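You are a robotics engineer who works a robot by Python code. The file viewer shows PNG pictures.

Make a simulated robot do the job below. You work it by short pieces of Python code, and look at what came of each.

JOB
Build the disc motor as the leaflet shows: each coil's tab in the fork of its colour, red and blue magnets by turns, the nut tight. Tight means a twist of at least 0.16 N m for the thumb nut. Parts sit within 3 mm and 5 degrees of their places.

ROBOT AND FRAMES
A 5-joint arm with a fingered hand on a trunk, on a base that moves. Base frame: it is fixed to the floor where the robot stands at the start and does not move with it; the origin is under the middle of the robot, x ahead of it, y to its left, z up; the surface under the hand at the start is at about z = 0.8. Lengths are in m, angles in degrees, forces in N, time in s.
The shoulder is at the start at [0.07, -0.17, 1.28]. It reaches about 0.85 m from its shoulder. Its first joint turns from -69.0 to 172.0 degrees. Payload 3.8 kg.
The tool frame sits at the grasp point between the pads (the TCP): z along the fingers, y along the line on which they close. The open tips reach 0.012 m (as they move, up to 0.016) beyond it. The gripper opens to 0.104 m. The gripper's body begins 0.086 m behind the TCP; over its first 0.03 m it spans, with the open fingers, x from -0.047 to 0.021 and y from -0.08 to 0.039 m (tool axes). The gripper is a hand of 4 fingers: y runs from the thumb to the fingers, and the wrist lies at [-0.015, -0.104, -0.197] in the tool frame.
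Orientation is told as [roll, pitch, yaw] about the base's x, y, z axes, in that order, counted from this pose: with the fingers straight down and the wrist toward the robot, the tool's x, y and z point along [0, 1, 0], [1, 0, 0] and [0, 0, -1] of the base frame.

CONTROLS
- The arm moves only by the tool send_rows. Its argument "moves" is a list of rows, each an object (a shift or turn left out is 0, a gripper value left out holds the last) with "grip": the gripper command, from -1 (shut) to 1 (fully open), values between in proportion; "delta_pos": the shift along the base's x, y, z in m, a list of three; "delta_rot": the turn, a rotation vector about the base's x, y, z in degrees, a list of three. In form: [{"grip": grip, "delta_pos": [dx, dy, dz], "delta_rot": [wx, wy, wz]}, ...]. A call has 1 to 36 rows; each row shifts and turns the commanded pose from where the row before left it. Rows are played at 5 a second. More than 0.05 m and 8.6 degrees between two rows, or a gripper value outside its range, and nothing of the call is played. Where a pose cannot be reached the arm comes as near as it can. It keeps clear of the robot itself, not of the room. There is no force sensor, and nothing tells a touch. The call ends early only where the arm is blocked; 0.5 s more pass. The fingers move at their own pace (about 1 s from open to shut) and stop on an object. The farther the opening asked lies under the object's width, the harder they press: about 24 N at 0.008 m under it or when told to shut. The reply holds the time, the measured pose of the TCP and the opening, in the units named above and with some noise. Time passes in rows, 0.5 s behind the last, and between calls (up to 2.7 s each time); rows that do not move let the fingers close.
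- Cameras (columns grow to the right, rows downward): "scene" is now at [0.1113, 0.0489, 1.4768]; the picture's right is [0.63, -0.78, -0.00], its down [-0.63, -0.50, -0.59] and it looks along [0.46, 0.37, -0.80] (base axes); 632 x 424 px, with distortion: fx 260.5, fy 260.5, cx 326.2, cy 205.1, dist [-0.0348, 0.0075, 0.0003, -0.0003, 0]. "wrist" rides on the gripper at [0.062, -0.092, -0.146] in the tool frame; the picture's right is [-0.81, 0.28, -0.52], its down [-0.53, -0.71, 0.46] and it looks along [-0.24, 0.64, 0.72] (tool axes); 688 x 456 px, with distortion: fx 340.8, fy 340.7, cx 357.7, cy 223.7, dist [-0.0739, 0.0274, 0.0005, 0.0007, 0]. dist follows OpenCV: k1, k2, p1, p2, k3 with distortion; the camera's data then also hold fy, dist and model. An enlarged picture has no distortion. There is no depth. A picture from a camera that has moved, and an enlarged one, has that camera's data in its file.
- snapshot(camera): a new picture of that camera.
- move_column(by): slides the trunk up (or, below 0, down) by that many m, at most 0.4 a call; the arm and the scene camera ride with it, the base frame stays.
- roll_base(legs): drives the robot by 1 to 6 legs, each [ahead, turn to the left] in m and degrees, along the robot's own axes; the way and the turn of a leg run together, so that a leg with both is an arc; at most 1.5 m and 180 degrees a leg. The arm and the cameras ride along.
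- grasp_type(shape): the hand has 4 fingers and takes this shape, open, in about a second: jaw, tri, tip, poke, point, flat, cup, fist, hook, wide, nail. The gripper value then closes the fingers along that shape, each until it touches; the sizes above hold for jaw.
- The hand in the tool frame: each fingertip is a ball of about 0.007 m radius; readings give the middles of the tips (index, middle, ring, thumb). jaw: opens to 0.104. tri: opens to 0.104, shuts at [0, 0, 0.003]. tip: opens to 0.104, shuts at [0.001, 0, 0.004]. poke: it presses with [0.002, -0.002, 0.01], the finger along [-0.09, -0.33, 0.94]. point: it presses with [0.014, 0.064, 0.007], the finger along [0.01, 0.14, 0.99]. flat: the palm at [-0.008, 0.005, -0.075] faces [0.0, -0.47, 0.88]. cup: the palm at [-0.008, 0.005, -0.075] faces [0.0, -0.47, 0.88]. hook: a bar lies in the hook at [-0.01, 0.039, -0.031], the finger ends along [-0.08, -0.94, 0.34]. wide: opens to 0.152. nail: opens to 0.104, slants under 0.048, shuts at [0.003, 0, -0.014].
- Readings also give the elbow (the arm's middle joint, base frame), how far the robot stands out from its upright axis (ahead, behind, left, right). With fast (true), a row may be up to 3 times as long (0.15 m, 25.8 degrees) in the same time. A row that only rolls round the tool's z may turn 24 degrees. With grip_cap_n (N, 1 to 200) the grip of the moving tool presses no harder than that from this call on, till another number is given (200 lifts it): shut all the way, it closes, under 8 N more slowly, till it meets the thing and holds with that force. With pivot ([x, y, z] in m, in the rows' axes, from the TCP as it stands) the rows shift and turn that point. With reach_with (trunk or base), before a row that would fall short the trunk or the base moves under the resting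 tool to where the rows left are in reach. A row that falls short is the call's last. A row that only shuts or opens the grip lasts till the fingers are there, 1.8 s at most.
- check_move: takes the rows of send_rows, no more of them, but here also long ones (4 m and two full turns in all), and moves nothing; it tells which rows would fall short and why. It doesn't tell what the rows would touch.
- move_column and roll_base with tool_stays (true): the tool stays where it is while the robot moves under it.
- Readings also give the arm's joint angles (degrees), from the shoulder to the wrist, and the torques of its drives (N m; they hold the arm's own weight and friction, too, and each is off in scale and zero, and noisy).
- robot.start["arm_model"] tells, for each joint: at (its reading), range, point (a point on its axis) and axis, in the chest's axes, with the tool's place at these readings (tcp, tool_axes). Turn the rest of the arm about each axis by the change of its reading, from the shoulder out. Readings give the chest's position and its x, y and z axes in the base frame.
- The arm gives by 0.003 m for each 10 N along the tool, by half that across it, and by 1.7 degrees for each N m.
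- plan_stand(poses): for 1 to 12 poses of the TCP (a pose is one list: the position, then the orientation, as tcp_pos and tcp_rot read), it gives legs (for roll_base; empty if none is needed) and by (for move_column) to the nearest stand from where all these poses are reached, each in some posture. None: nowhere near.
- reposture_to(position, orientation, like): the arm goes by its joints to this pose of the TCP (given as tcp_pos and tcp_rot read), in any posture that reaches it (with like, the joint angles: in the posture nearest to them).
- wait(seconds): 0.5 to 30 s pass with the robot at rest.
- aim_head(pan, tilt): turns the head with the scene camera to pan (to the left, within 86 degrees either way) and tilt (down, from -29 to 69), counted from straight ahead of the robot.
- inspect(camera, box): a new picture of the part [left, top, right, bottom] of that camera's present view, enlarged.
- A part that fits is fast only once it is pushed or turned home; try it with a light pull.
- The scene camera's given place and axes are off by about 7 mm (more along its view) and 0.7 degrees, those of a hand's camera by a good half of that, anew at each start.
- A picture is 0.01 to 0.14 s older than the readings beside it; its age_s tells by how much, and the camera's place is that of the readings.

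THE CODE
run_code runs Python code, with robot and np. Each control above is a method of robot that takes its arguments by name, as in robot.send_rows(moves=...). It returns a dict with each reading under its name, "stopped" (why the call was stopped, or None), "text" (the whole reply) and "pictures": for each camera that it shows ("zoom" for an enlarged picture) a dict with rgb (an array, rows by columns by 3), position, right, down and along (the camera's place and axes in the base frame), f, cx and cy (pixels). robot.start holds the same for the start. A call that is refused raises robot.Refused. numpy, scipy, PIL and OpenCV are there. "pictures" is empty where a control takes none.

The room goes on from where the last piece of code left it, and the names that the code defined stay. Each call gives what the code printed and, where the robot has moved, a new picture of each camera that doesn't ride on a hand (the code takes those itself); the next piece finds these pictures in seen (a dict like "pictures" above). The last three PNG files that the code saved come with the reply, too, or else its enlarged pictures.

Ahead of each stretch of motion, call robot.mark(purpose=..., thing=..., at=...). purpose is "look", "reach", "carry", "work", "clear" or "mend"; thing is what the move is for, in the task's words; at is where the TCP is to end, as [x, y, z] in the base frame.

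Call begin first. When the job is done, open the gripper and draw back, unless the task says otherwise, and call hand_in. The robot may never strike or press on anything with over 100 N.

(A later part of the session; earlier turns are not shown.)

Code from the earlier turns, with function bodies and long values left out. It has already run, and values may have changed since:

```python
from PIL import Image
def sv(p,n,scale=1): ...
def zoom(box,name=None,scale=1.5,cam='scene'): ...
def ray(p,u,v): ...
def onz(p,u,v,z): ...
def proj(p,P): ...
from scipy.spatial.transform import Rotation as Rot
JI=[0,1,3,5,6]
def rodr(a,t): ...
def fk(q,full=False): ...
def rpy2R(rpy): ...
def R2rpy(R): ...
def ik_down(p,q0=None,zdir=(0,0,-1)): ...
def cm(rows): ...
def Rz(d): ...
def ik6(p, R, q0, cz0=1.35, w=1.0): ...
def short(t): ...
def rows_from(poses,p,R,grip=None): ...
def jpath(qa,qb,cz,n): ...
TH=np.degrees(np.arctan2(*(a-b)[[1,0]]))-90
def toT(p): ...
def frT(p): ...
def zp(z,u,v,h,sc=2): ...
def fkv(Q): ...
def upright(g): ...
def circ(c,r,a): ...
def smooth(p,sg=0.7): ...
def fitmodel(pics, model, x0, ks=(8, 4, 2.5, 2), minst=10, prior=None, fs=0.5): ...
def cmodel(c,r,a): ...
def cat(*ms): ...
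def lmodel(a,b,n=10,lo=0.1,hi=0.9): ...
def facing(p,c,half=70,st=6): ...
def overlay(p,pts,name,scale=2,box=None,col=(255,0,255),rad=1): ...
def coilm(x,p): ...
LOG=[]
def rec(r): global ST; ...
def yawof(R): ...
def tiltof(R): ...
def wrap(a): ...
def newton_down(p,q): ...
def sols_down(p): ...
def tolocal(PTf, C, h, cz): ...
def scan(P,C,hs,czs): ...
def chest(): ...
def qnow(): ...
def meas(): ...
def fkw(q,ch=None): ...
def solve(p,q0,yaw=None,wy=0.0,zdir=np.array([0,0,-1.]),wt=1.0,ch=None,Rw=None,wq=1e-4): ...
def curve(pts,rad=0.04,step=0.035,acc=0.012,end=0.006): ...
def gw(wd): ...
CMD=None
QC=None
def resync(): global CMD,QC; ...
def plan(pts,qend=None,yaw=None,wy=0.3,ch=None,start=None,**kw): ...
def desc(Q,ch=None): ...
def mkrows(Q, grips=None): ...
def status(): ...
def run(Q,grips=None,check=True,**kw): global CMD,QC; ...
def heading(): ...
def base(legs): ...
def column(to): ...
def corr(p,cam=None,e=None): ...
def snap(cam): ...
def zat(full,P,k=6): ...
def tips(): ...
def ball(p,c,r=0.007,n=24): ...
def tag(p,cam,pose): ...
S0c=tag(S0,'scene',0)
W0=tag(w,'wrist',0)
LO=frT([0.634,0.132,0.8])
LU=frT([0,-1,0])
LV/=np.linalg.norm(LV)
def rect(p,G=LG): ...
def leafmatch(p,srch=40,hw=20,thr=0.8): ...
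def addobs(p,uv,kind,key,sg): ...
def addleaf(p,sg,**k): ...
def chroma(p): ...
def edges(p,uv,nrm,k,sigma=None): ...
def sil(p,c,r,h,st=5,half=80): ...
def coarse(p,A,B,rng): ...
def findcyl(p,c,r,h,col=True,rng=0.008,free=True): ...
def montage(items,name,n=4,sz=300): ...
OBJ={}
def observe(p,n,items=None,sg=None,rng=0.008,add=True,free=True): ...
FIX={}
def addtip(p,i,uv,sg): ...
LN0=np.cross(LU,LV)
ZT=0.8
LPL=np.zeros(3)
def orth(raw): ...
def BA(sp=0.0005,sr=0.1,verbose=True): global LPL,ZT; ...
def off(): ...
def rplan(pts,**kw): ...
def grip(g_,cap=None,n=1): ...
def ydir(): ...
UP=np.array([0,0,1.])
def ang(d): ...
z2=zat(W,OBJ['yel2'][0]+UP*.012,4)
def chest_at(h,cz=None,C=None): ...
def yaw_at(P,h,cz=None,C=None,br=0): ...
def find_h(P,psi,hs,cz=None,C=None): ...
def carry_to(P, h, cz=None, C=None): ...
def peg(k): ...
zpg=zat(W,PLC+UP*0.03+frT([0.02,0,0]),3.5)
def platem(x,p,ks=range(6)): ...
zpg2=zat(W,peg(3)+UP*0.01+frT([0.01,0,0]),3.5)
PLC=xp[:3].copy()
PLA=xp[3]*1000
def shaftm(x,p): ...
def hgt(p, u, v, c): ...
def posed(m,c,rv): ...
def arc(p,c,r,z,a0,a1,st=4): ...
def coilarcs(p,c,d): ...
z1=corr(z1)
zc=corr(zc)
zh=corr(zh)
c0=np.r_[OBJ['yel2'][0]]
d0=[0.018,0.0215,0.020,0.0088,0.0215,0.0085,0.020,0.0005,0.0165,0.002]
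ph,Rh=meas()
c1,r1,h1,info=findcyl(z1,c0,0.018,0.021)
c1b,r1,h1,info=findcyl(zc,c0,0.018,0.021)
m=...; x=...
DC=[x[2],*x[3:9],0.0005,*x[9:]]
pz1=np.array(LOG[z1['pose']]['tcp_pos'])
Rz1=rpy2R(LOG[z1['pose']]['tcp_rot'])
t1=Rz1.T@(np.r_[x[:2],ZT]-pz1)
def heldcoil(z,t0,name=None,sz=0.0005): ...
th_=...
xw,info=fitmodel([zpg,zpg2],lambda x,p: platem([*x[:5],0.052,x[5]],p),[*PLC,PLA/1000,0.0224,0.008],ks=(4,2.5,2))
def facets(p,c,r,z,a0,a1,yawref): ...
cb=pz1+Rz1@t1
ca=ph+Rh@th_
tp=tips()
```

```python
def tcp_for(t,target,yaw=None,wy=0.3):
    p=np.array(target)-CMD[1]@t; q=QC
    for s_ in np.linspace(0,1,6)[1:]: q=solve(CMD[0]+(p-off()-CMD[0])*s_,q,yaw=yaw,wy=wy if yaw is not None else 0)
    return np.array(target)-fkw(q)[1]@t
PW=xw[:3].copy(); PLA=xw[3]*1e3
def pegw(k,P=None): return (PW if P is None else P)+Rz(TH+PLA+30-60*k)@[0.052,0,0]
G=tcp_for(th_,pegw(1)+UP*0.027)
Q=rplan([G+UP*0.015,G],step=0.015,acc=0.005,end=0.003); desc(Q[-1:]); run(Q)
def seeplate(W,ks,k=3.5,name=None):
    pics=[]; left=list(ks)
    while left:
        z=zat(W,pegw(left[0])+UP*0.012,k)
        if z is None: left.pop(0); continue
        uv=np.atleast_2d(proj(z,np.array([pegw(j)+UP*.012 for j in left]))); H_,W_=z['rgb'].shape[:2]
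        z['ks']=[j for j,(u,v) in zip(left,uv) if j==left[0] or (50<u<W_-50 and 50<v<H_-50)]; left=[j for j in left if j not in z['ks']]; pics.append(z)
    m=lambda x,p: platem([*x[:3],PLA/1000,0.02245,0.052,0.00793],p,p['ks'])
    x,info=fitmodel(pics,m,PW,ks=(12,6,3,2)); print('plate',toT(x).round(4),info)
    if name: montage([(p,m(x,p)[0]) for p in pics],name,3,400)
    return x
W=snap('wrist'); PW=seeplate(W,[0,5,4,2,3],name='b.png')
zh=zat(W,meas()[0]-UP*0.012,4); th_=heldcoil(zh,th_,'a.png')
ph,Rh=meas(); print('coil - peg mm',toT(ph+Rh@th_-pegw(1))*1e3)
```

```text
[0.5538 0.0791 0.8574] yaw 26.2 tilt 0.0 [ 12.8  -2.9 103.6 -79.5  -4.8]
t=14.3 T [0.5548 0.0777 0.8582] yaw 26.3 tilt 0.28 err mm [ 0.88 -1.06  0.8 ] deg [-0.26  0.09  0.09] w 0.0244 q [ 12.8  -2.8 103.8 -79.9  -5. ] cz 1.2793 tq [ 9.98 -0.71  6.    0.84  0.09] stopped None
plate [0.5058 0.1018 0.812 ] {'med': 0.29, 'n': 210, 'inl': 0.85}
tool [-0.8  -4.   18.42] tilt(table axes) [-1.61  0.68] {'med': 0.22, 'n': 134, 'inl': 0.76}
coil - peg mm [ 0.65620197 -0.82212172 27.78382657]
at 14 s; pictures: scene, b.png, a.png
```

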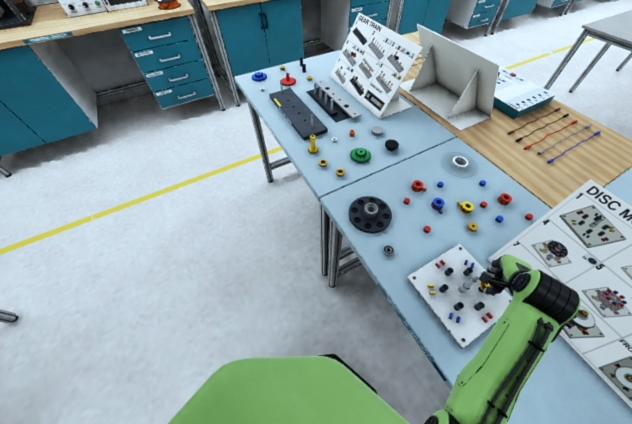

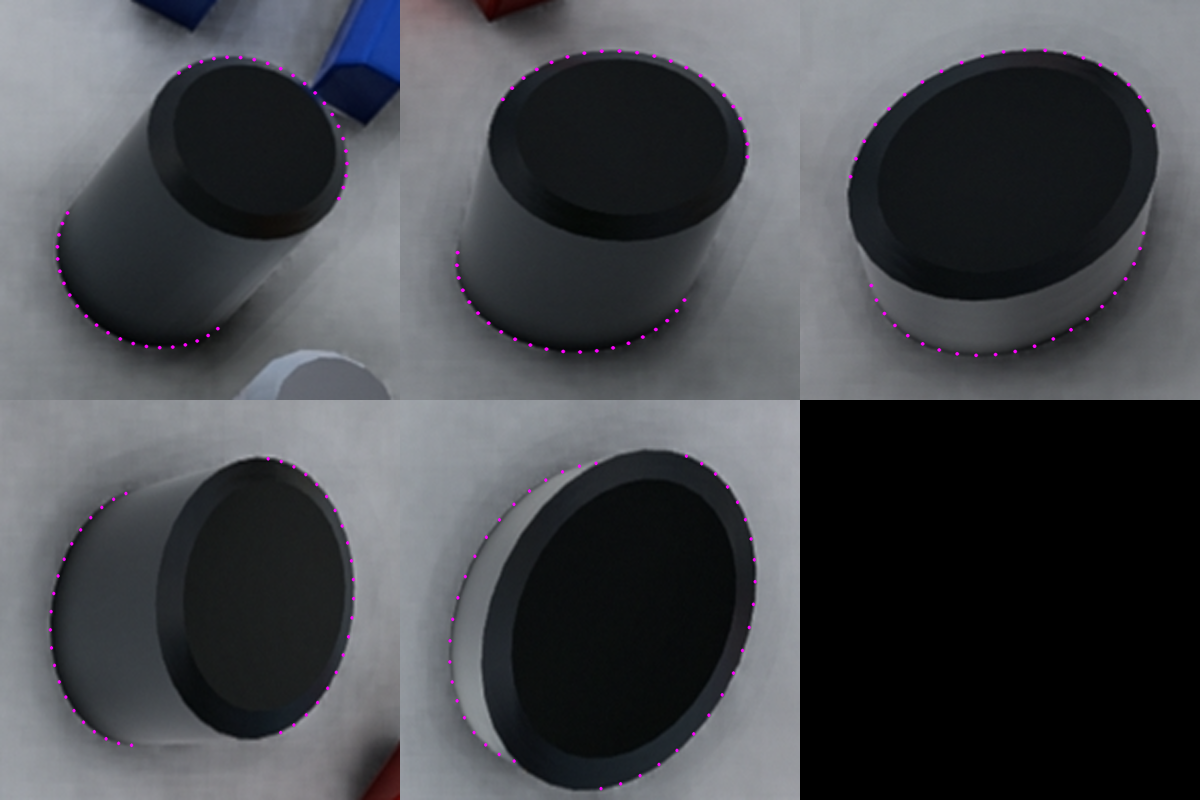

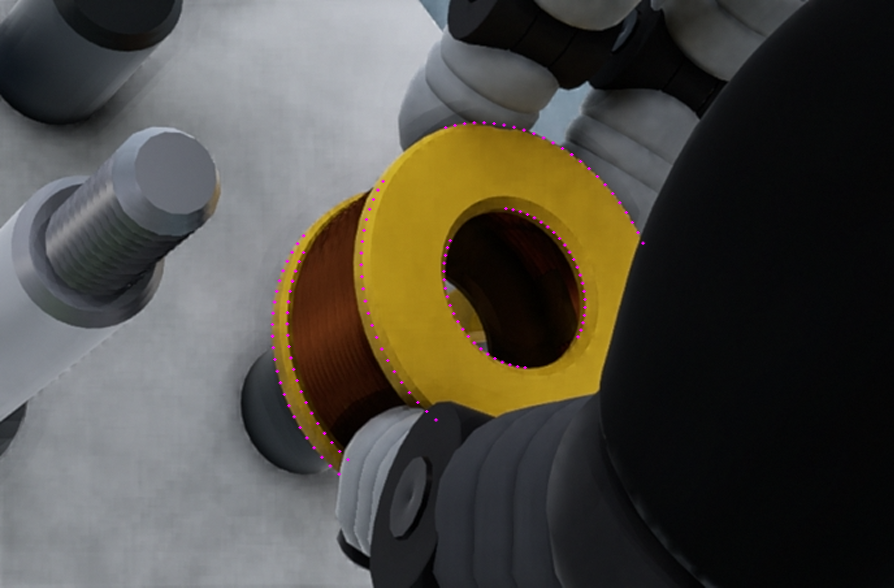

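```python
for p in (W0,zc,z1,z2,zpg,zh,W):
    L_=LOG[p['pose']]; R=rpy2R(L_['tcp_rot']); Rc=orth(p['raw'])
    Pc=np.array(L_['chest position']);A=np.array(L_['chest axes']).T; t,Rk=fk(np.array(L_['joint angles'])[JI])
    print(p['pose'],(R.T@(p['raw']['position']-np.array(L_['tcp_pos']))*1e3).round(1),Rot.from_matrix(R.T@Rc).as_rotvec(degrees=True).round(2),'fk-tcp',((Pc+A@t-L_['tcp_pos'])*1e3).round(1),Rot.from_matrix(A@Rk@R.T).as_rotvec(degrees=True).round(2),p.get('age_s'))
```

```text
0 [  61.3  -92.  -147.6] [-33.4   48.15 142.4 ] fk-tcp [-0.1  0.6  1.3] [-0.08  0.01  0.07] 0.095
3 [  62.   -93.7 -146.4] [-33.52  48.38 142.43] fk-tcp [-0.4 -1.1 -0.9] [-0.12 -0.16  0.05] 0.075
4 [  61.1  -92.2 -147.5] [-33.23  48.37 142.46] fk-tcp [0.2 0.2 1.1] [ 0.1  -0.03  0.07] 0.099
5 [  61.1  -92.2 -147.5] [-33.2   48.37 142.46] fk-tcp [ 0.3 -0.   1. ] [ 0.1  -0.02  0.07] 0.107
7 [  61.2  -94.2 -147.5] [-33.52  48.33 142.4 ] fk-tcp [-0.2 -2.1  0.3] [-0.03 -0.05  0.06] 0.085
8 [  61.7  -94.7 -145.9] [-33.49  48.28 142.41] fk-tcp [-0.8 -1.1 -0.3] [-0.05 -0.04  0.06] 0.099
8 [  61.7  -94.7 -145.9] [-33.49  48.28 142.41] fk-tcp [-0.8 -1.1 -0.3] [-0.05 -0.04  0.06] 0.099
at 14 s; pictures: none, as the robot has not moved
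```

```python
MT=np.array([0.062,-0.0923,-0.1463]); MR=Rot.from_rotvec([-33.42,48.30,142.43],degrees=True).as_matrix()
_MC={}
def frommount(raw):
    R=orth(raw)@MR.T; return np.array(raw['position'])-R@MT,R
def meas():
    k=len(LOG)-1
    if k not in _MC: _MC[k]=frommount(robot.snapshot(camera='wrist')['pictures']['wrist'])
    return _MC[k][0].copy(),_MC[k][1].copy()
p3,R3=frommount(zc['raw'])
for i in (0,1): FIX['tip%d_3'%i]=p3+R3@np.array(LOG[3]['fingertips'][i])
p4,R4=frommount(z1['raw']); FIX['tip1_4']=p4+R4@np.array(LOG[4]['fingertips'][1]); addobs(z1,(612/1.3,78/1.3),'fix','tip1_4',0.003)
addleaf(W,0.002)
for n in ['mb1','mb3','mr1','mr2','mr3','yel1']:
    z=zat(W,OBJ[n][0])
    if z is not None: observe(z,n,rng=0.004)
BA(sp=0.0006)
W=corr(W); PW=seeplate(W,[0,5,4,2,3]); zh=corr(zh); th_=heldcoil(zh,np.array([-0.0005,-0.0012,0.0183]),None,0.0002)
ph,Rh=meas(); print('coil - peg mm',toT(ph+Rh@th_-pegw(1))*1e3)
G=tcp_for(th_,pegw(1)+UP*0.011); G0=ph.copy(); G0[:2]=G[:2]; G0[2]-=0.002
Q=rplan([G0,G],step=0.005,acc=0.002,end=0.002,rad=0.002); desc(Q[-1:]); run(Q)
W=snap('wrist'); PW=seeplate(W,[0,5,4,2,3]); zh=zat(W,meas()[0]-UP*0.012,4); th2=heldcoil(zh,th_,'a.png',0.0002)
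ph,Rh=meas(); print('coil - peg mm',toT(ph+Rh@th2-pegw(1))*1e3)
S=snap('scene'); sv(zat(S,pegw(1)+UP*0.02),'b.png',1.5)
```

```text
mb3 wrist [0.7837 0.2014 0.8001] d [-3.2 -1.6] r 9.59 h 12.69 {'med': 0.3, 'n': 67, 'inl': 0.94}
mr2 wrist [0.5572 0.2869 0.8001] d [-1.4 -2.1] r 9.86 h 12.08 {'med': 0.15, 'n': 68, 'inl': 1.0}
mr3 wrist [0.7849 0.2655 0.8001] d [-3.5 -2.2] r 9.60 h 12.70 {'med': 0.29, 'n': 68, 'inl': 0.97}
yel1 wrist [0.722  0.2827 0.8001] d [-3.4 -2.5] r 17.67 h 21.07 {'med': 0.19, 'n': 68, 'inl': 0.99}
scene [ 0.56 -1.51 -2.01  0.1   0.34 -0.24] sd [0.97 1.63 1.41 0.11 0.09 0.11]
wrist [-0.04 -2.    2.83  0.15 -0.18 -0.3 ] sd [0.56 0.59 1.9  0.09 0.09 0.1 ]
ZT 0.7991 sd 0.0018 [-0.0054 -0.0125 -0.055 ]
('scene', 0) [ 0.13  0.02 -0.06  0.02 -0.01  0.01] [('obj', 12, 0.41)]
('scene', 3) [-0.1  -0.13  0.02  0.    0.02  0.01] [('leaf', 353, 0.13), ('obj', 11, 0.17), ('fix', 1, 1.18)]
('scene', 7) [-0.02  0.08  0.   -0.02  0.   -0.03] [('leaf', 37, 0.09), ('obj', 10, 0.26)]
('wrist', 0) [-0.03  0.05  0.05  0.03  0.04 -0.03] [('leaf', 53, 0.15)]
('wrist', 3) [-0.09  0.07  0.21 -0.04  0.03 -0.06] [('leaf', 70, 0.29), ('obj', 2, 0.4), ('fix', 2, 1.07)]
('wrist', 4) [-0.1   0.15 -0.29  0.   -0.01  0.04] [('leaf', 34, 0.22), ('obj', 1, 0.23), ('fix', 1, 0.53)]
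('wrist', 7) [-0.07  0.35  0.54 -0.02 -0.1   0.  ] [('leaf', 35, 0.27), ('obj', 9, 0.31)]
('wrist', 8) [ 0.29 -0.69 -0.4   0.04  0.02  0.01] [('leaf', 12, 0.23), ('obj', 4, 0.38)]
blue1 [0.6534 0.3424 0.7991] [1.84 1.57]; mb1 [0.7246 0.4014 0.7991] [2.05 1.81]; mb2 [0.8612 0.3329 0.7991] [2.4  1.75]; mb3 [0.787  0.2025 0.7991] [2.12 1.27]; mb4 [ 0.534  -0.0494  0.7991] [1.44 0.52]; mr1 [0.575  0.403  0.7991] [1.69 1.72]; mr2 [0.5587 0.2885 0.7991] [1.58 1.35]; mr3 [0.7885 0.2672 0.7991] [2.15 1.45]; red1 [0.6463 0.4339 0.7991] [1.89 1.87]; red2 [0.8658 0.2462 0.7991] [2.38 1.5 ]; yel1 [0.7254 0.2847 0.7991] [1.99 1.45]; yel2 [ 0.5652 -0.1526  0.7991] [1.52 0.4 ]; plate [0.5061 0.1015 0.8114] {'med': 0.29, 'n': 210, 'inl': 0.86}
tool [-0.7  -1.43 18.6 ] tilt(table axes) [-1.64  0.66] {'med': 0.19, 'n': 133, 'inl': 0.74}
coil - peg mm [ 0.63655738 -0.80905573 27.8259685 ]
[0.5533 0.0795 0.8406] yaw 26.2 tilt 0.0 [ 11.8  -3.  101.4 -76.3  -4.9]
t=15.6 T [0.5528 0.0792 0.8409] yaw 26.3 tilt 0.27 err mm [-0.53 -0.26  0.27] deg [-0.22  0.16  0.14] w 0.0243 q [ 11.6  -2.9 101.6 -76.5  -5.1] cz 1.2793 tq [10.23  0.    6.55  0.86  0.09] stopped None
plate [0.5076 0.1033 0.812 ] {'med': 0.41, 'n': 205, 'inl': 0.82}
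tool [-0.9  -1.48 18.64] tilt(table axes) [-1.59  0.64] {'med': 0.16, 'n': 133, 'inl': 0.8}
coil - peg mm [-0.97154076  0.15461239 10.25637035]
at 16 s; pictures: scene, a.png, b.png
```

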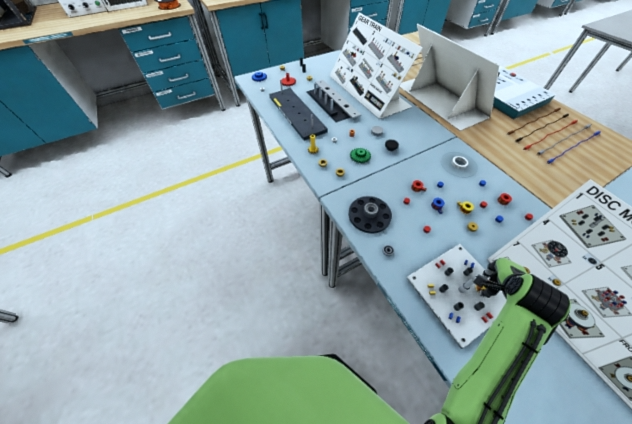

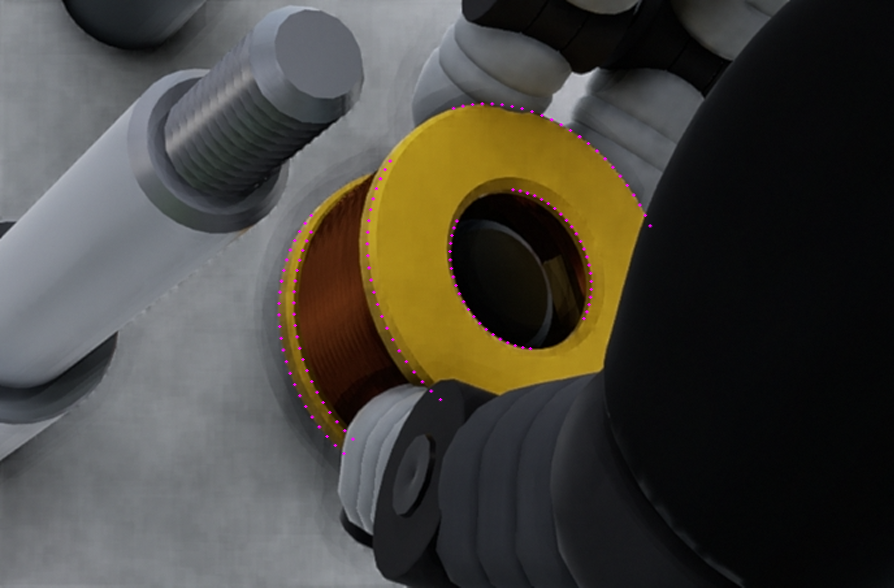

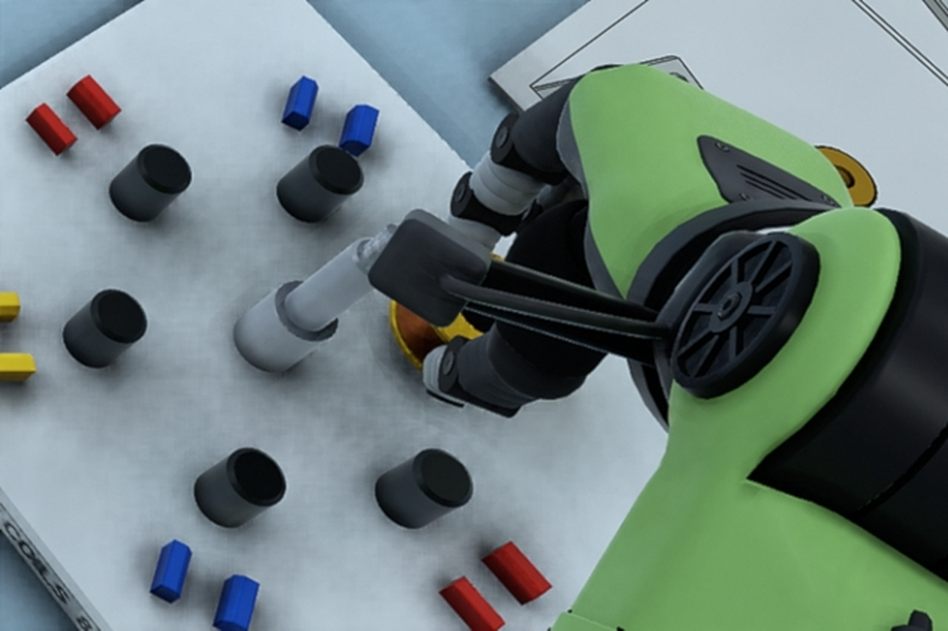

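```python
def rel(d,**kw):
    Q=plan([CMD[0]+np.array(d)],**kw); return run(Q)
def coilcheck(k,ks,name='a.png'):
    global PW,th_
    W=snap('wrist'); PW=seeplate(W,ks); zh=zat(W,meas()[0]-UP*0.012,4); th_=heldcoil(zh,th_,name,0.0005)
    ph,Rh=meas(); e=ph+Rh@th_-pegw(k); print('coil - peg mm',(toT(e)*1e3).round(2)); return e
rel(frT([0.0003,0,-0.0112]),step=0.004,acc=0.001,end=0.002)
e=coilcheck(1,[0,5,4,2,3])
```

```text
t=17.2 T [0.552  0.0768 0.8319] yaw 26.1 tilt 0.22 err mm [-1.03 -2.63  2.17] deg [-0.21 -0.05  0.05] w 0.025 q [ 11.2  -2.8 100.4 -74.6  -5. ] cz 1.2793 tq [8.5  0.53 4.99 0.7  0.04] stopped None
plate [0.5064 0.1017 0.8117] {'med': 0.27, 'n': 203, 'inl': 0.9}
tool [-1.1  -1.74 18.35] tilt(table axes) [-3.59 -2.05] {'med': 0.71, 'n': 128, 'inl': 0.62}
coil - peg mm [-0.57 -0.91  1.82]
at 17 s; pictures: scene, a.png
```

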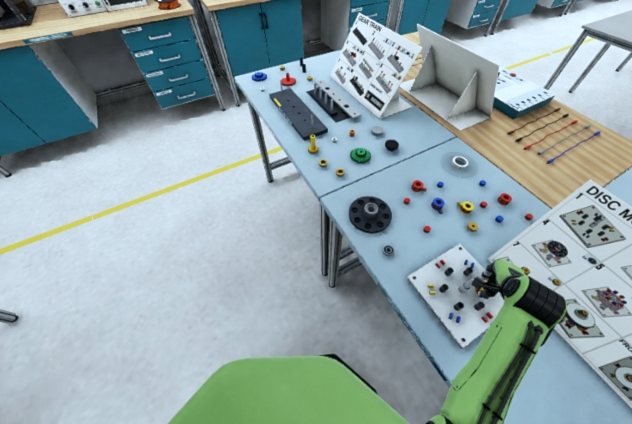

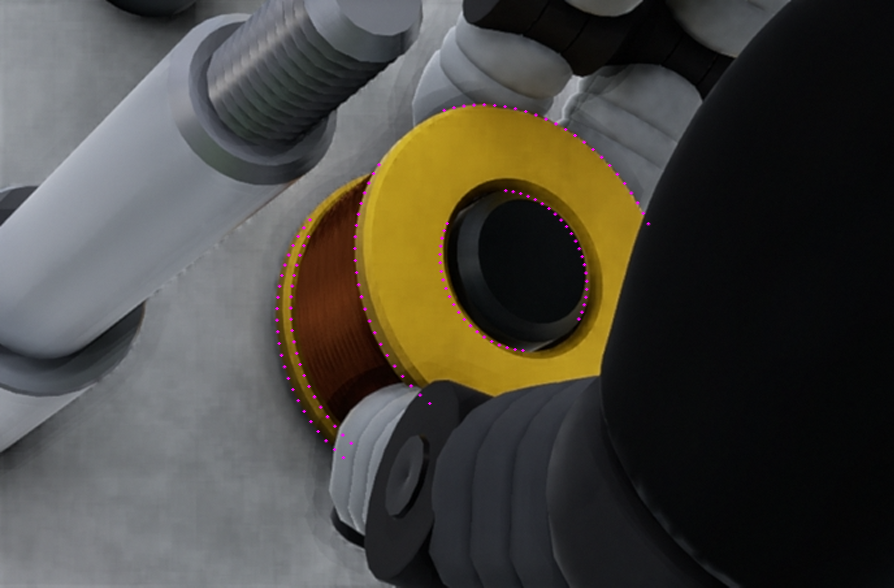

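```python
def seatcheck(k,z=None,name='a.png'):
    W=snap('wrist'); z=z or zat(W,pegw(k)+UP*0.018,6); c=pegw(k)
    # coil assumed upright and concentric: height from its outer top edge and bottom flange, peg from its top face
    m=lambda x,p: posed(cat(arc(p,c,DC[0],DC[1],-195,-95),arc(p,c,DC[8],DC[9],-60,10),arc(p,c,DC[0],0.0005,-70,10)),np.r_[x[:2],c[2]],[0,0])
    x,info=fitmodel(z,m,c[:2],ks=(12,6,3,2)); d=x-c[:2]
    m2=lambda x,p: posed(arc(p,c,x[2],0.0239,-180,179,6),np.r_[x[:2],c[2]],[0,0])
    x2,info2=fitmodel(z,m2,[*c[:2],0.0065],ks=(10,6,3,2),minst=2); d2=x2[:2]-c[:2]
    v=(c-z['position']); tn=np.linalg.norm(v[:2])/-(v[2]+.015); u=v[:2]/np.linalg.norm(v[:2])
    print('coil above seat mm %.2f across %.2f'%((d-d2)@u/tn*1e3,np.cross(np.r_[u,0],np.r_[d-d2,0])[2]*1e3),'peg off',(d2*1e3).round(2),'r',x2[2],info,info2)
    overlay(z,np.vstack([m(x,z)[0],m2(x2,z)[0]]),name,1.3)
seatcheck(1)
```

```text
coil above seat mm 0.26 across -0.31 peg off [ 0.   -0.07] r 0.0064560927657984525 {'med': 0.41, 'n': 63, 'inl': 0.63} {'med': 0.07, 'n': 60, 'inl': 1.0}
at 17 s; pictures: a.png
```

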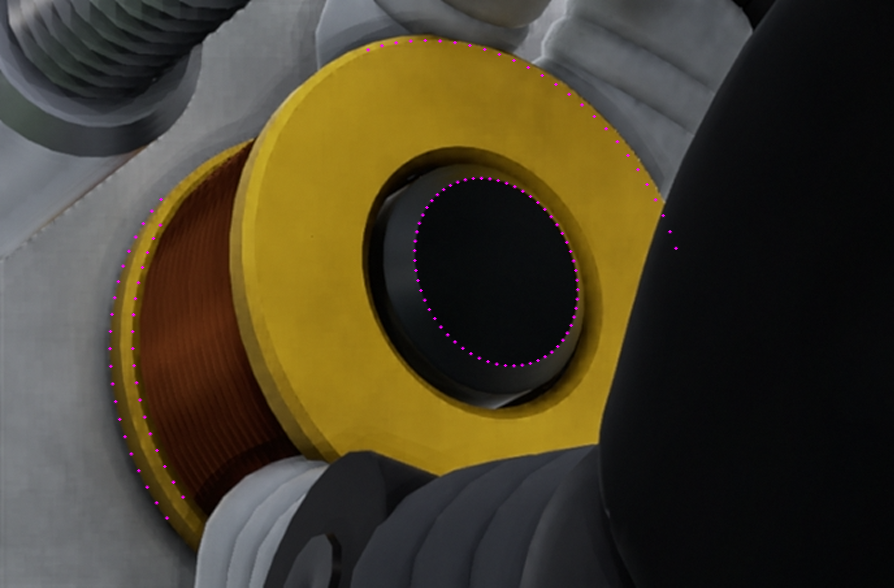

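```python
rel([0,0,-0.0015],step=0.002,end=0.002)
seatcheck(1)
e=coilcheck(1,[0,5,4,2,3],'b.png')
```

```text
t=17.6 T [0.5536 0.0773 0.8322] yaw 26.1 tilt 0.48 err mm [ 1.13 -3.    3.73] deg [-0.1  -0.47  0.  ] w 0.0254 q [ 11.1  -2.8 100.4 -74.3  -4.9] cz 1.2795 tq [7.92 0.63 3.87 0.56 0.01] stopped None
coil above seat mm 1.25 across -0.59 peg off [0.21 0.61] r 0.007799065483589376 {'med': 0.63, 'n': 33, 'inl': 0.58} {'med': 0.94, 'n': 60, 'inl': 0.55}
plate [0.508  0.1023 0.8121] {'med': 0.32, 'n': 204, 'inl': 0.86}
tool [-1.05 -1.75 18.37] tilt(table axes) [-3.13 -2.32] {'med': 0.65, 'n': 129, 'inl': 0.65}
coil - peg mm [-0.44 -0.86  1.78]
at 18 s; pictures: scene, a.png, b.png
```

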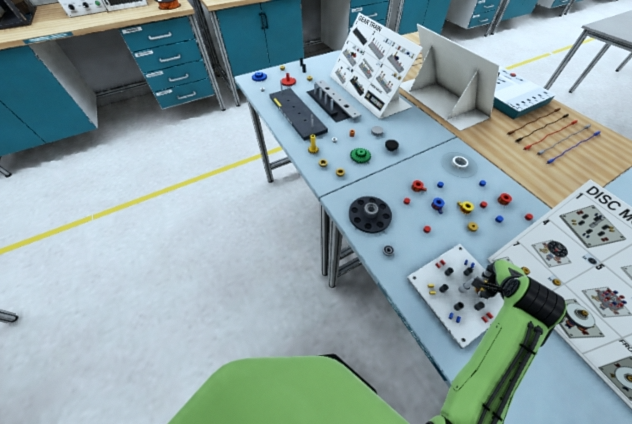

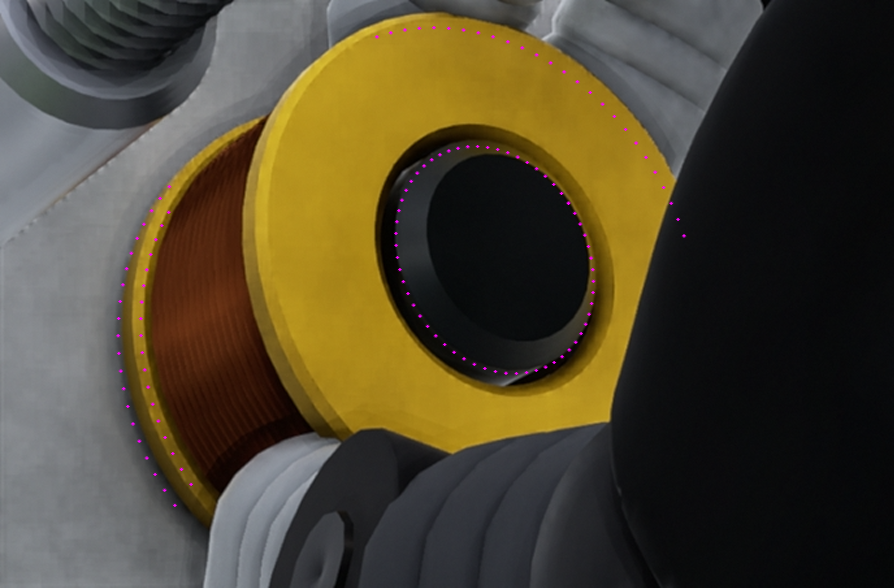

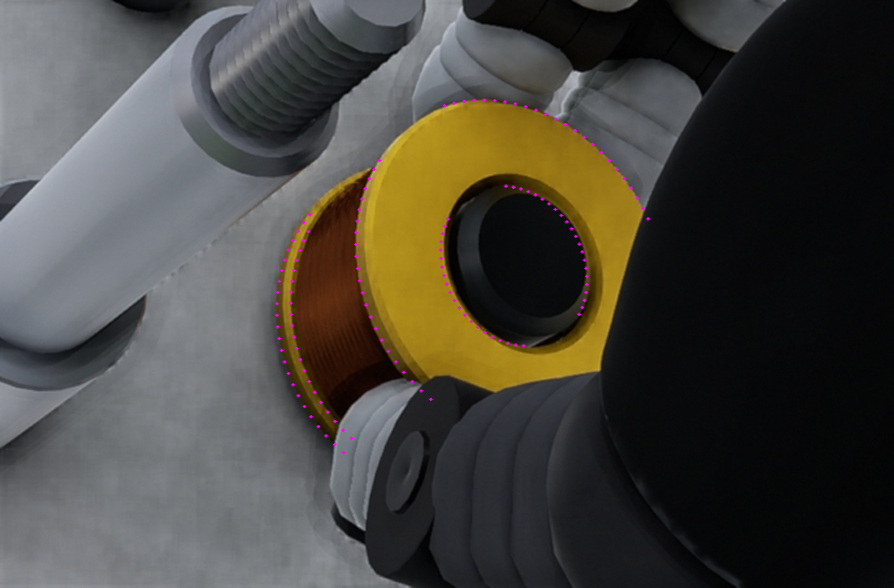

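```python
robot.mark(purpose='clear',thing='yellow coil',at=(pegw(1)+UP*0.11).round(4).tolist())
grip(gw(0.040))
p=CMD[0]-ydir()*0.001
Q=plan([p+UP*0.02,p+UP*0.10],acc=0.007,end=0.004); run(Q,[gw(0.040)]*3+list(np.linspace(gw(0.044),gw(0.058),len(Q)-3)))
W=snap('wrist');S=snap('scene'); PW=seeplate(W,[0,5,4,2,3])
sv(zat(W,pegw(1)+UP*0.015,6),'a.png',1.3); sv(zat(S,pegw(1)+UP*0.015,6),'b.png',1.5)
zt=zat(S,(OBJ['red1'][0]+OBJ['yel1'][0])/2,6); sv(zt,'c.png',2)
for cz in (1.22,1.24,1.26,1.28):
    for h in range(48,62,2):
        a,qa=yaw_at(OBJ['red1'][0]+UP*0.019,h,cz);b,qb=yaw_at(pegw(2)+UP*0.019,h,cz)
        if a is not None and b is not None: print(cz,h,'%.1f %.1f %.1f'%(a,b,b-a),qa.round(0),qb.round(0))
```

```text
t=19.1 T [0.5502 0.0772 0.8328] yaw 26.2 tilt 0.39 err mm [-2.26 -3.08  4.32] deg [-0.16 -0.35  0.1 ] w 0.0396 q [ 10.9  -2.8 100.6 -74.3  -5. ] cz 1.2799 tq [8.96 1.56 4.3  1.13 0.  ] stopped None
tips [[0.0074, 0.0269, 0.0035], [-0.0092, 0.0233, 0.0011], [0.001, -0.029, 0.0022]]
t=21.1 T [0.5523 0.0779 0.9284] yaw 26.7 tilt 0.11 err mm [-0.44 -1.28  0.73] deg [-0.02 -0.22  0.02] w 0.057 q [ 17.9  -3.1 112.  -92.9  -5.2] cz 1.2802 tq [11.09 -0.56  5.33  0.65  0.05] stopped None
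plate [0.5067 0.1032 0.8127] {'med': 0.16, 'n': 200, 'inl': 0.92}
1.22 48 43.8 -5.3 -49.1 [ 56.   3.  32. -51.   2.] [ -10.   34.  131. -101.   65.]
1.22 50 42.5 -10.1 -52.6 [ 54.   5.  37. -54.   5.] [ -11.   36.  131. -104.   72.]
1.22 52 41.1 -16.2 -57.3 [ 51.   7.  41. -56.   7.] [ -12.   37.  131. -108.   79.]
1.24 48 44.0 -1.7 -45.7 [ 59.   3.  23. -44.   2.] [-13.  34. 129. -95.  64.]
1.24 50 42.7 -5.8 -48.5 [ 55.   5.  30. -48.   4.] [-14.  36. 129. -97.  70.]
1.24 52 41.3 -10.9 -52.3 [ 52.   7.  36. -51.   7.] [ -15.   37.  129. -101.   77.]
1.24 54 39.8 -18.0 -57.8 [ 50.   9.  40. -53.   9.] [ -15.   38.  128. -106.   85.]
1.24 56 38.3 -29.0 -67.2 [ 48.  11.  43. -55.  12.] [ -13.   38.  127. -113.   94.]
1.26 50 43.0 -1.4 -44.4 [ 59.   5.  18. -40.   4.] [-17.  36. 126. -90.  68.]
1.26 52 41.6 -5.5 -47.1 [ 54.   7.  28. -45.   6.] [-18.  38. 127. -93.  74.]
1.26 54 40.2 -11.0 -51.2 [ 51.   9.  33. -48.   9.] [-19.  39. 127. -97.  82.]
1.26 56 38.7 -19.3 -57.9 [ 48.  11.  38. -50.  12.] [ -18.   39.  126. -103.   90.]
1.28 54 40.7 -4.1 -44.8 [ 54.   8.  23. -41.   8.] [-22.  39. 124. -88.  78.]
1.28 56 39.2 -9.9 -49.1 [ 50.  10.  30. -44.  11.] [-22.  40. 124. -92.  85.]
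1.28 58 37.6 -19.7 -57.3 [ 48.  12.  35. -47.  14.] [-21.  40. 123. -99.  94.]
at 21 s; pictures: scene, a.png, b.png, c.png
```

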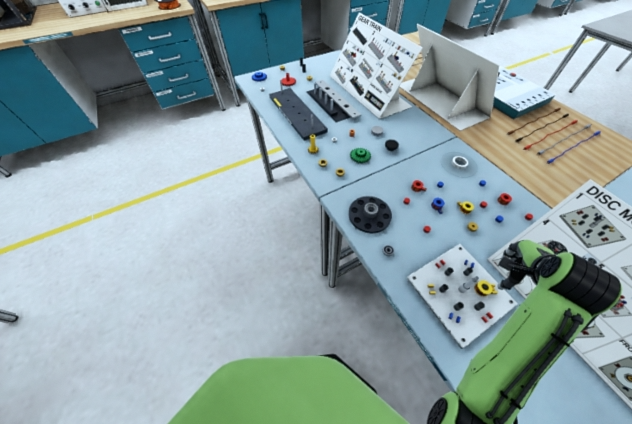

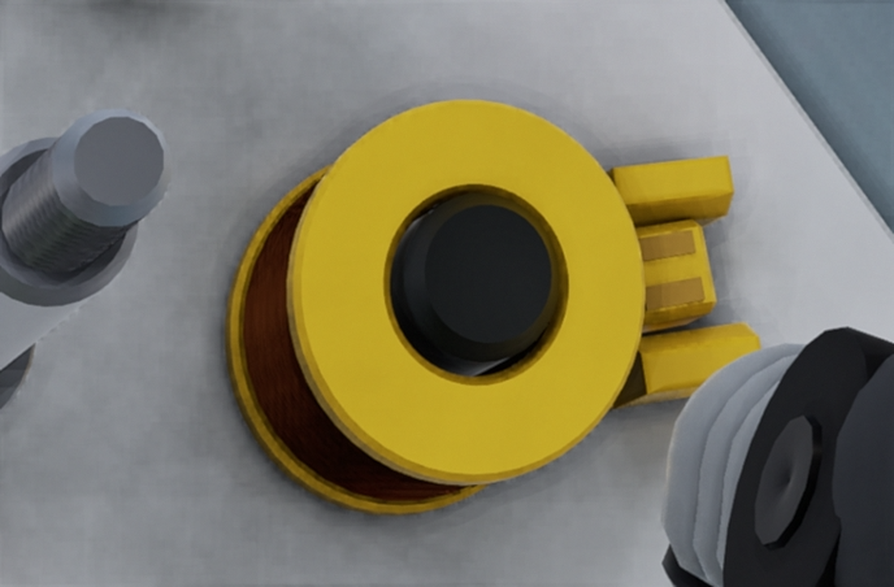

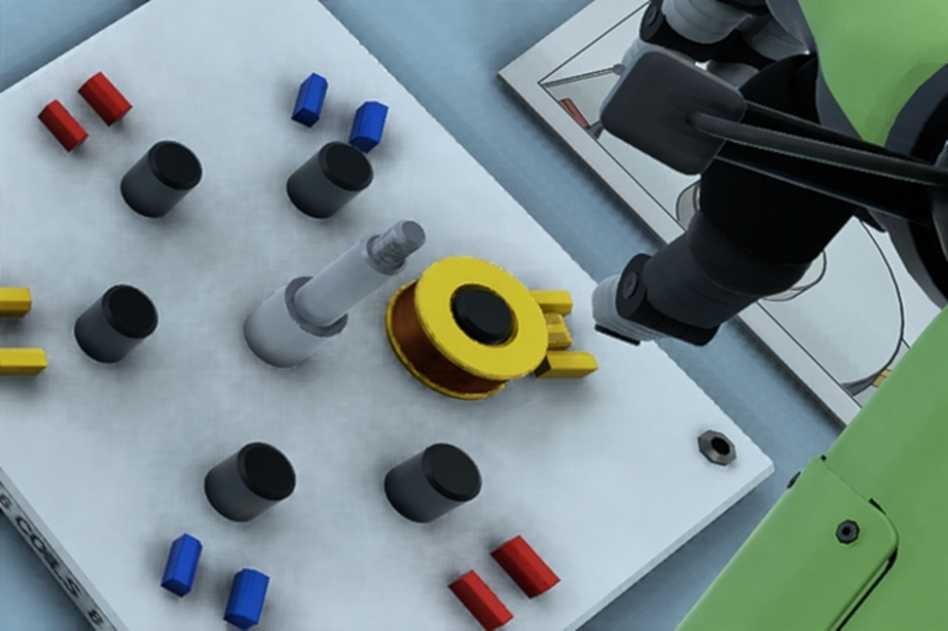

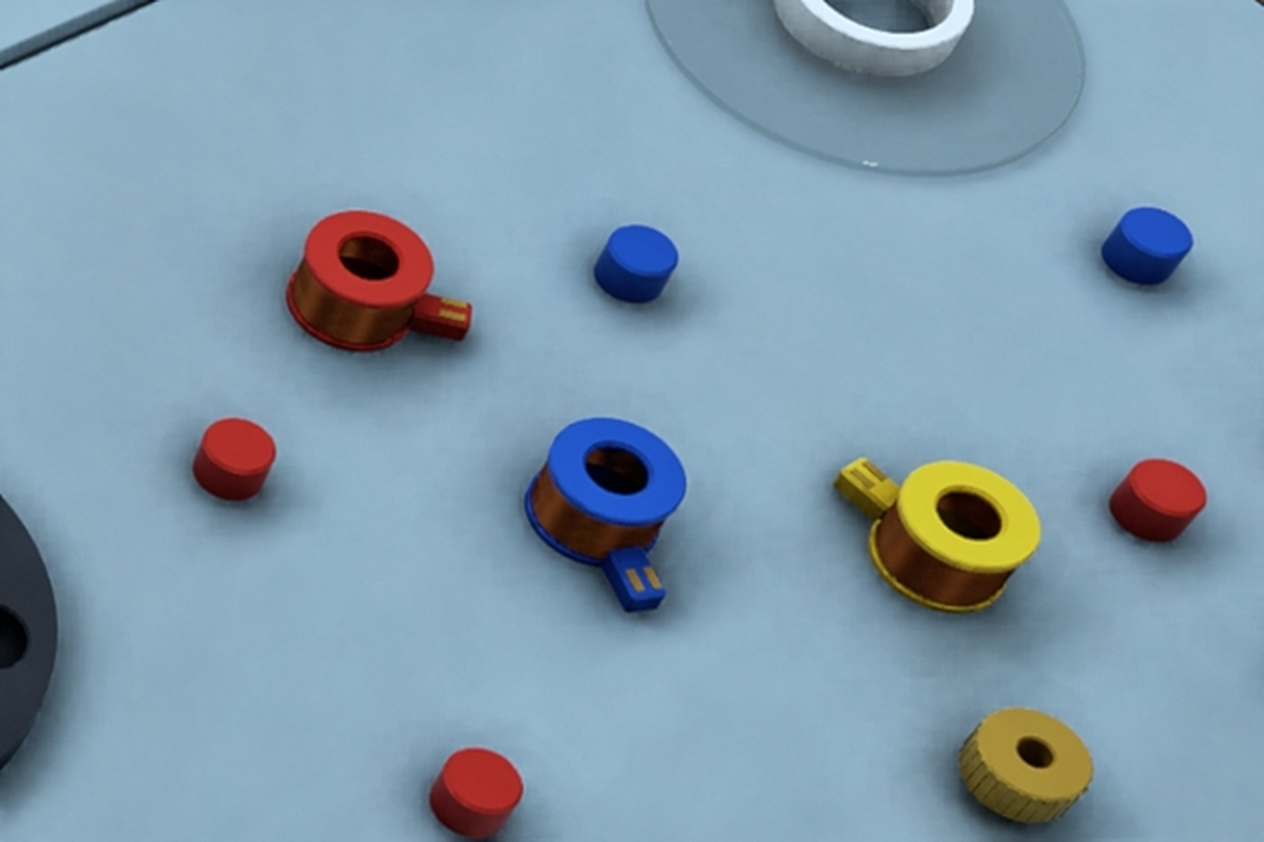

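```python
OBJ['yel2_old']=OBJ['yel2']
TAB={}
for n,(u,v) in dict(red1=(452,309),blue1=(644,578),yel1=(863,474)).items():
    c=observe(zt,n,add=False); d=onz(zt,(u+.5)/2-.5,(v+.5)/2-.5,ZT+0.008)-c; TAB[n]=wrap(ang(d)); print(n,TAB[n],np.linalg.norm(d[:2]))
z=zat(S,OBJ['red2'][0]); Image.fromarray(z['rgb'][130:290,230:400]).resize((850,800),Image.LANCZOS).save('a.png')
z=zat(W,OBJ['red2'][0]); sv(z,'b.png',1.5)
for cz in (1.28,1.3,1.32,1.34):
    for h in range(52,66,2):
        a,qa=yaw_at(OBJ['red1'][0]+UP*0.019,h,cz);b,qb=yaw_at(pegw(2)+UP*0.019,h,cz)
        if a is not None and b is not None: print(cz,h,'%.1f %.1f %.1f'%(a,b,b-a),qa.round(0),qb.round(0))
```

```text
red1 scene [0.6464 0.4344 0.7991] d [0.1 0.5] r 18.02 h 19.83 {'med': 0.1, 'n': 68, 'inl': 1.0}
red1 -49.38982972886697 0.027031767917770077
blue1 scene [0.6533 0.3429 0.7991] d [-0.1  0.5] r 18.02 h 20.18 {'med': 0.09, 'n': 62, 'inl': 0.97}
blue1 -110.23469634074358 0.027732891240350614
yel1 scene [0.7255 0.2853 0.7991] d [0.  0.6] r 18.03 h 19.94 {'med': 0.1, 'n': 68, 'inl': 1.0}
yel1 96.95072493636809 0.028061311861073527
1.28 54 40.7 -4.1 -44.8 [ 54.   8.  23. -41.   8.] [-22.  39. 124. -88.  78.]
1.28 56 39.2 -9.9 -49.1 [ 50.  10.  30. -44.  11.] [-22.  40. 124. -92.  85.]
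1.28 58 37.6 -19.7 -57.3 [ 48.  12.  35. -47.  14.] [-21.  40. 123. -99.  94.]
1.3 58 38.4 -6.7 -45.1 [ 51.  12.  25. -40.  13.] [-27.  42. 122. -86.  88.]
1.3 60 36.7 -18.1 -54.8 [ 47.  14.  30. -43.  16.] [-25.  41. 121. -94.  97.]
1.32 62 36.1 -9.5 -45.6 [ 48.  16.  24. -37.  17.] [-31.  44. 119. -84.  96.]
at 21 s; pictures: a.png, b.png
```

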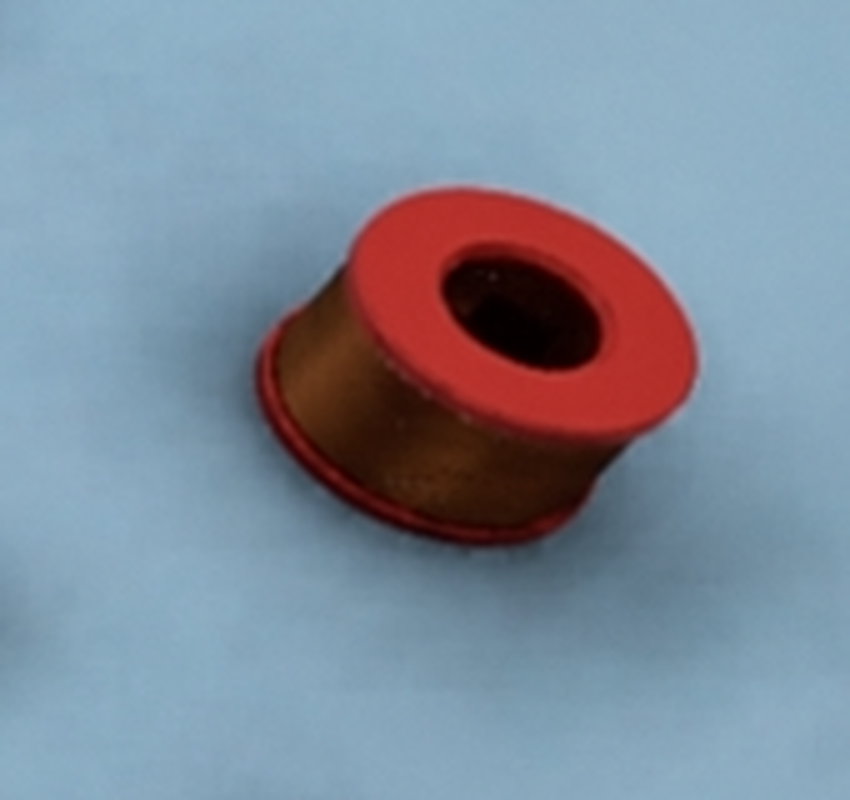

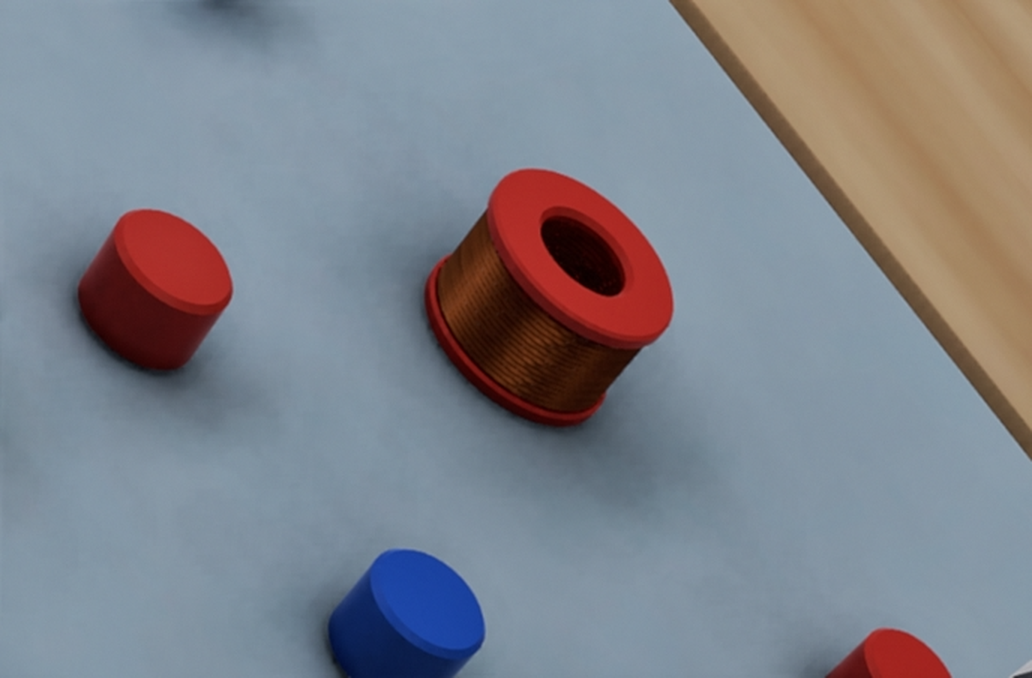

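```python
S0c=corr(S0c); n_=LN0+LPL[1]*LU+LPL[2]*LV
def onleaf(u,v):
    o,d=ray(S0c,u,v); return toT(o+d*((LO+LPL[0]*LN0-o)@n_)/(d@n_))
print([onleaf(*uv).round(3) for uv in [(325,196),(456,224),(339,100),(492,125)]])
HS=np.array([[0.009,0.03,0.003,.009],[-0.009,0.03,0.003,.009],[0,-0.03,0.003,.009],[0,0.045,-0.045,.022],[-0.02,0.045,-0.045,.022],[-0.012,0,-0.09,.042],[-0.012,-0.04,-0.115,.04],[0,-0.04,-0.03,.014],[-0.005,-0.045,-0.07,.025],[-0.015,-0.104,-0.197,.052],[-0.015,-0.07,-0.155,.042],[0.062,-0.092,-0.146,.028]])
def spheres(q,ch=None):
    Pc,Rc=ch or chest(); t,R,pts=fk(q,True)
    A=np.c_[t+HS[:,:3]@R.T,HS[:,3]]
    s_=np.linspace(0,1,8)[:,None]
    B=np.c_[pts[2]+(pts[3]-pts[2])*s_,np.full(8,.05)];C=np.c_[pts[1]+(pts[2]-pts[1])*s_,np.full(8,.055)]
    X=np.vstack([A,B,C]); X[:,:3]=toT(X[:,:3]@Rc.T+Pc); return X
LB=np.array([0.637,0.799]);LT=np.array([0.795,1.062]);LY=(-0.295,0.132)
def clear(q,ch=None):
    X=spheres(q,ch); P=X[:,[0,2]]; d=LT-LB; t=np.clip((P-LB)@d/(d@d),0,1); dd=np.linalg.norm(P-LB-t[:,None]*d,axis=1)
    dy=np.maximum(0,np.maximum(X[:,1]-LY[1],LY[0]-X[:,1])); leaf=(np.hypot(dd,dy)-X[:,3])
    c=toT(PW); sh=np.hypot(np.hypot(X[:,0]-c[0],X[:,1]-c[1]),np.maximum(0,X[:,2]-0.899))-X[:,3]-0.005
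    tb=(X[12:,2]-X[12:,3]-0.8)
    return np.array([leaf.min(),sh.min(),tb.min()])
def clr(Q,ch=None): return (np.min([clear(q,ch) for q in np.atleast_2d(Q)],0)*1e3).round(0)
def swing(q,h1,h0=None,cz=None,C=None):
    h0=heading() if h0 is None else h0
    return (np.min([clear(q,chest_at(h,cz,C)) for h in np.linspace(h0,h1,30)],0)*1e3).round(0)
print('swing',swing(QC,68))
R1=OBJ['red1'][0]
robot.mark(purpose='reach',thing='red coil',at=(R1+UP*0.02).round(4).tolist())
base([[0,68-heading()]]); status()
Q=rplan([R1+UP*0.105+frT([-0.03,0,0]),R1+UP*0.07]); desc(Q[-1:]); print(clr(Q)); run(Q)
W=snap('wrist'); z=zat(W,R1+UP*0.012,6); sv(z,'a.png',1.5); c=observe(z,'red1',free=False)
```

```text
[array([0.643, 0.128, 0.805]), array([ 0.637, -0.292,  0.805]), array([0.792, 0.126, 1.064]), array([ 0.786, -0.29 ,  1.064])]
swing [ 97.  15. 112.]
base [ 0.0003 -0.0006  1.2802] h 67.59 [-0.0046, 0.0022, 92.1] None t 23.7
t=23.7 T [0.3288 0.45   0.9275] yaw 72.7 tilt 0.14 err mm [0. 0. 0.] deg [0. 0. 0.] w 0.0569 q [ 17.8  -3.1 112.1 -93.   -5.2] cz 1.2802 tq [10.37 -0.62  5.46  0.71  0.14] stopped None
[0.6463 0.4339 0.8691] yaw 26.3 tilt 0.0 [ 37.6  23.6  59.  -66.4  31.8]
[250. 129. 112.]
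t=27.4 T [0.6433 0.435  0.8692] yaw 26.5 tilt 0.21 err mm [-3.3   1.67  0.11] deg [0.15 0.17 0.27] w 0.0569 q [ 37.7  23.4  59.3 -66.7  31.6] cz 1.2802 tq [14.53  6.45  6.08  0.56  0.11] stopped None
red1 wrist [0.6441 0.4339 0.7991] d [-2.2 -0. ] r 17.98 h 20.00 {'med': 0.36, 'n': 68, 'inl': 0.82}
at 27 s; pictures: scene, a.png
```

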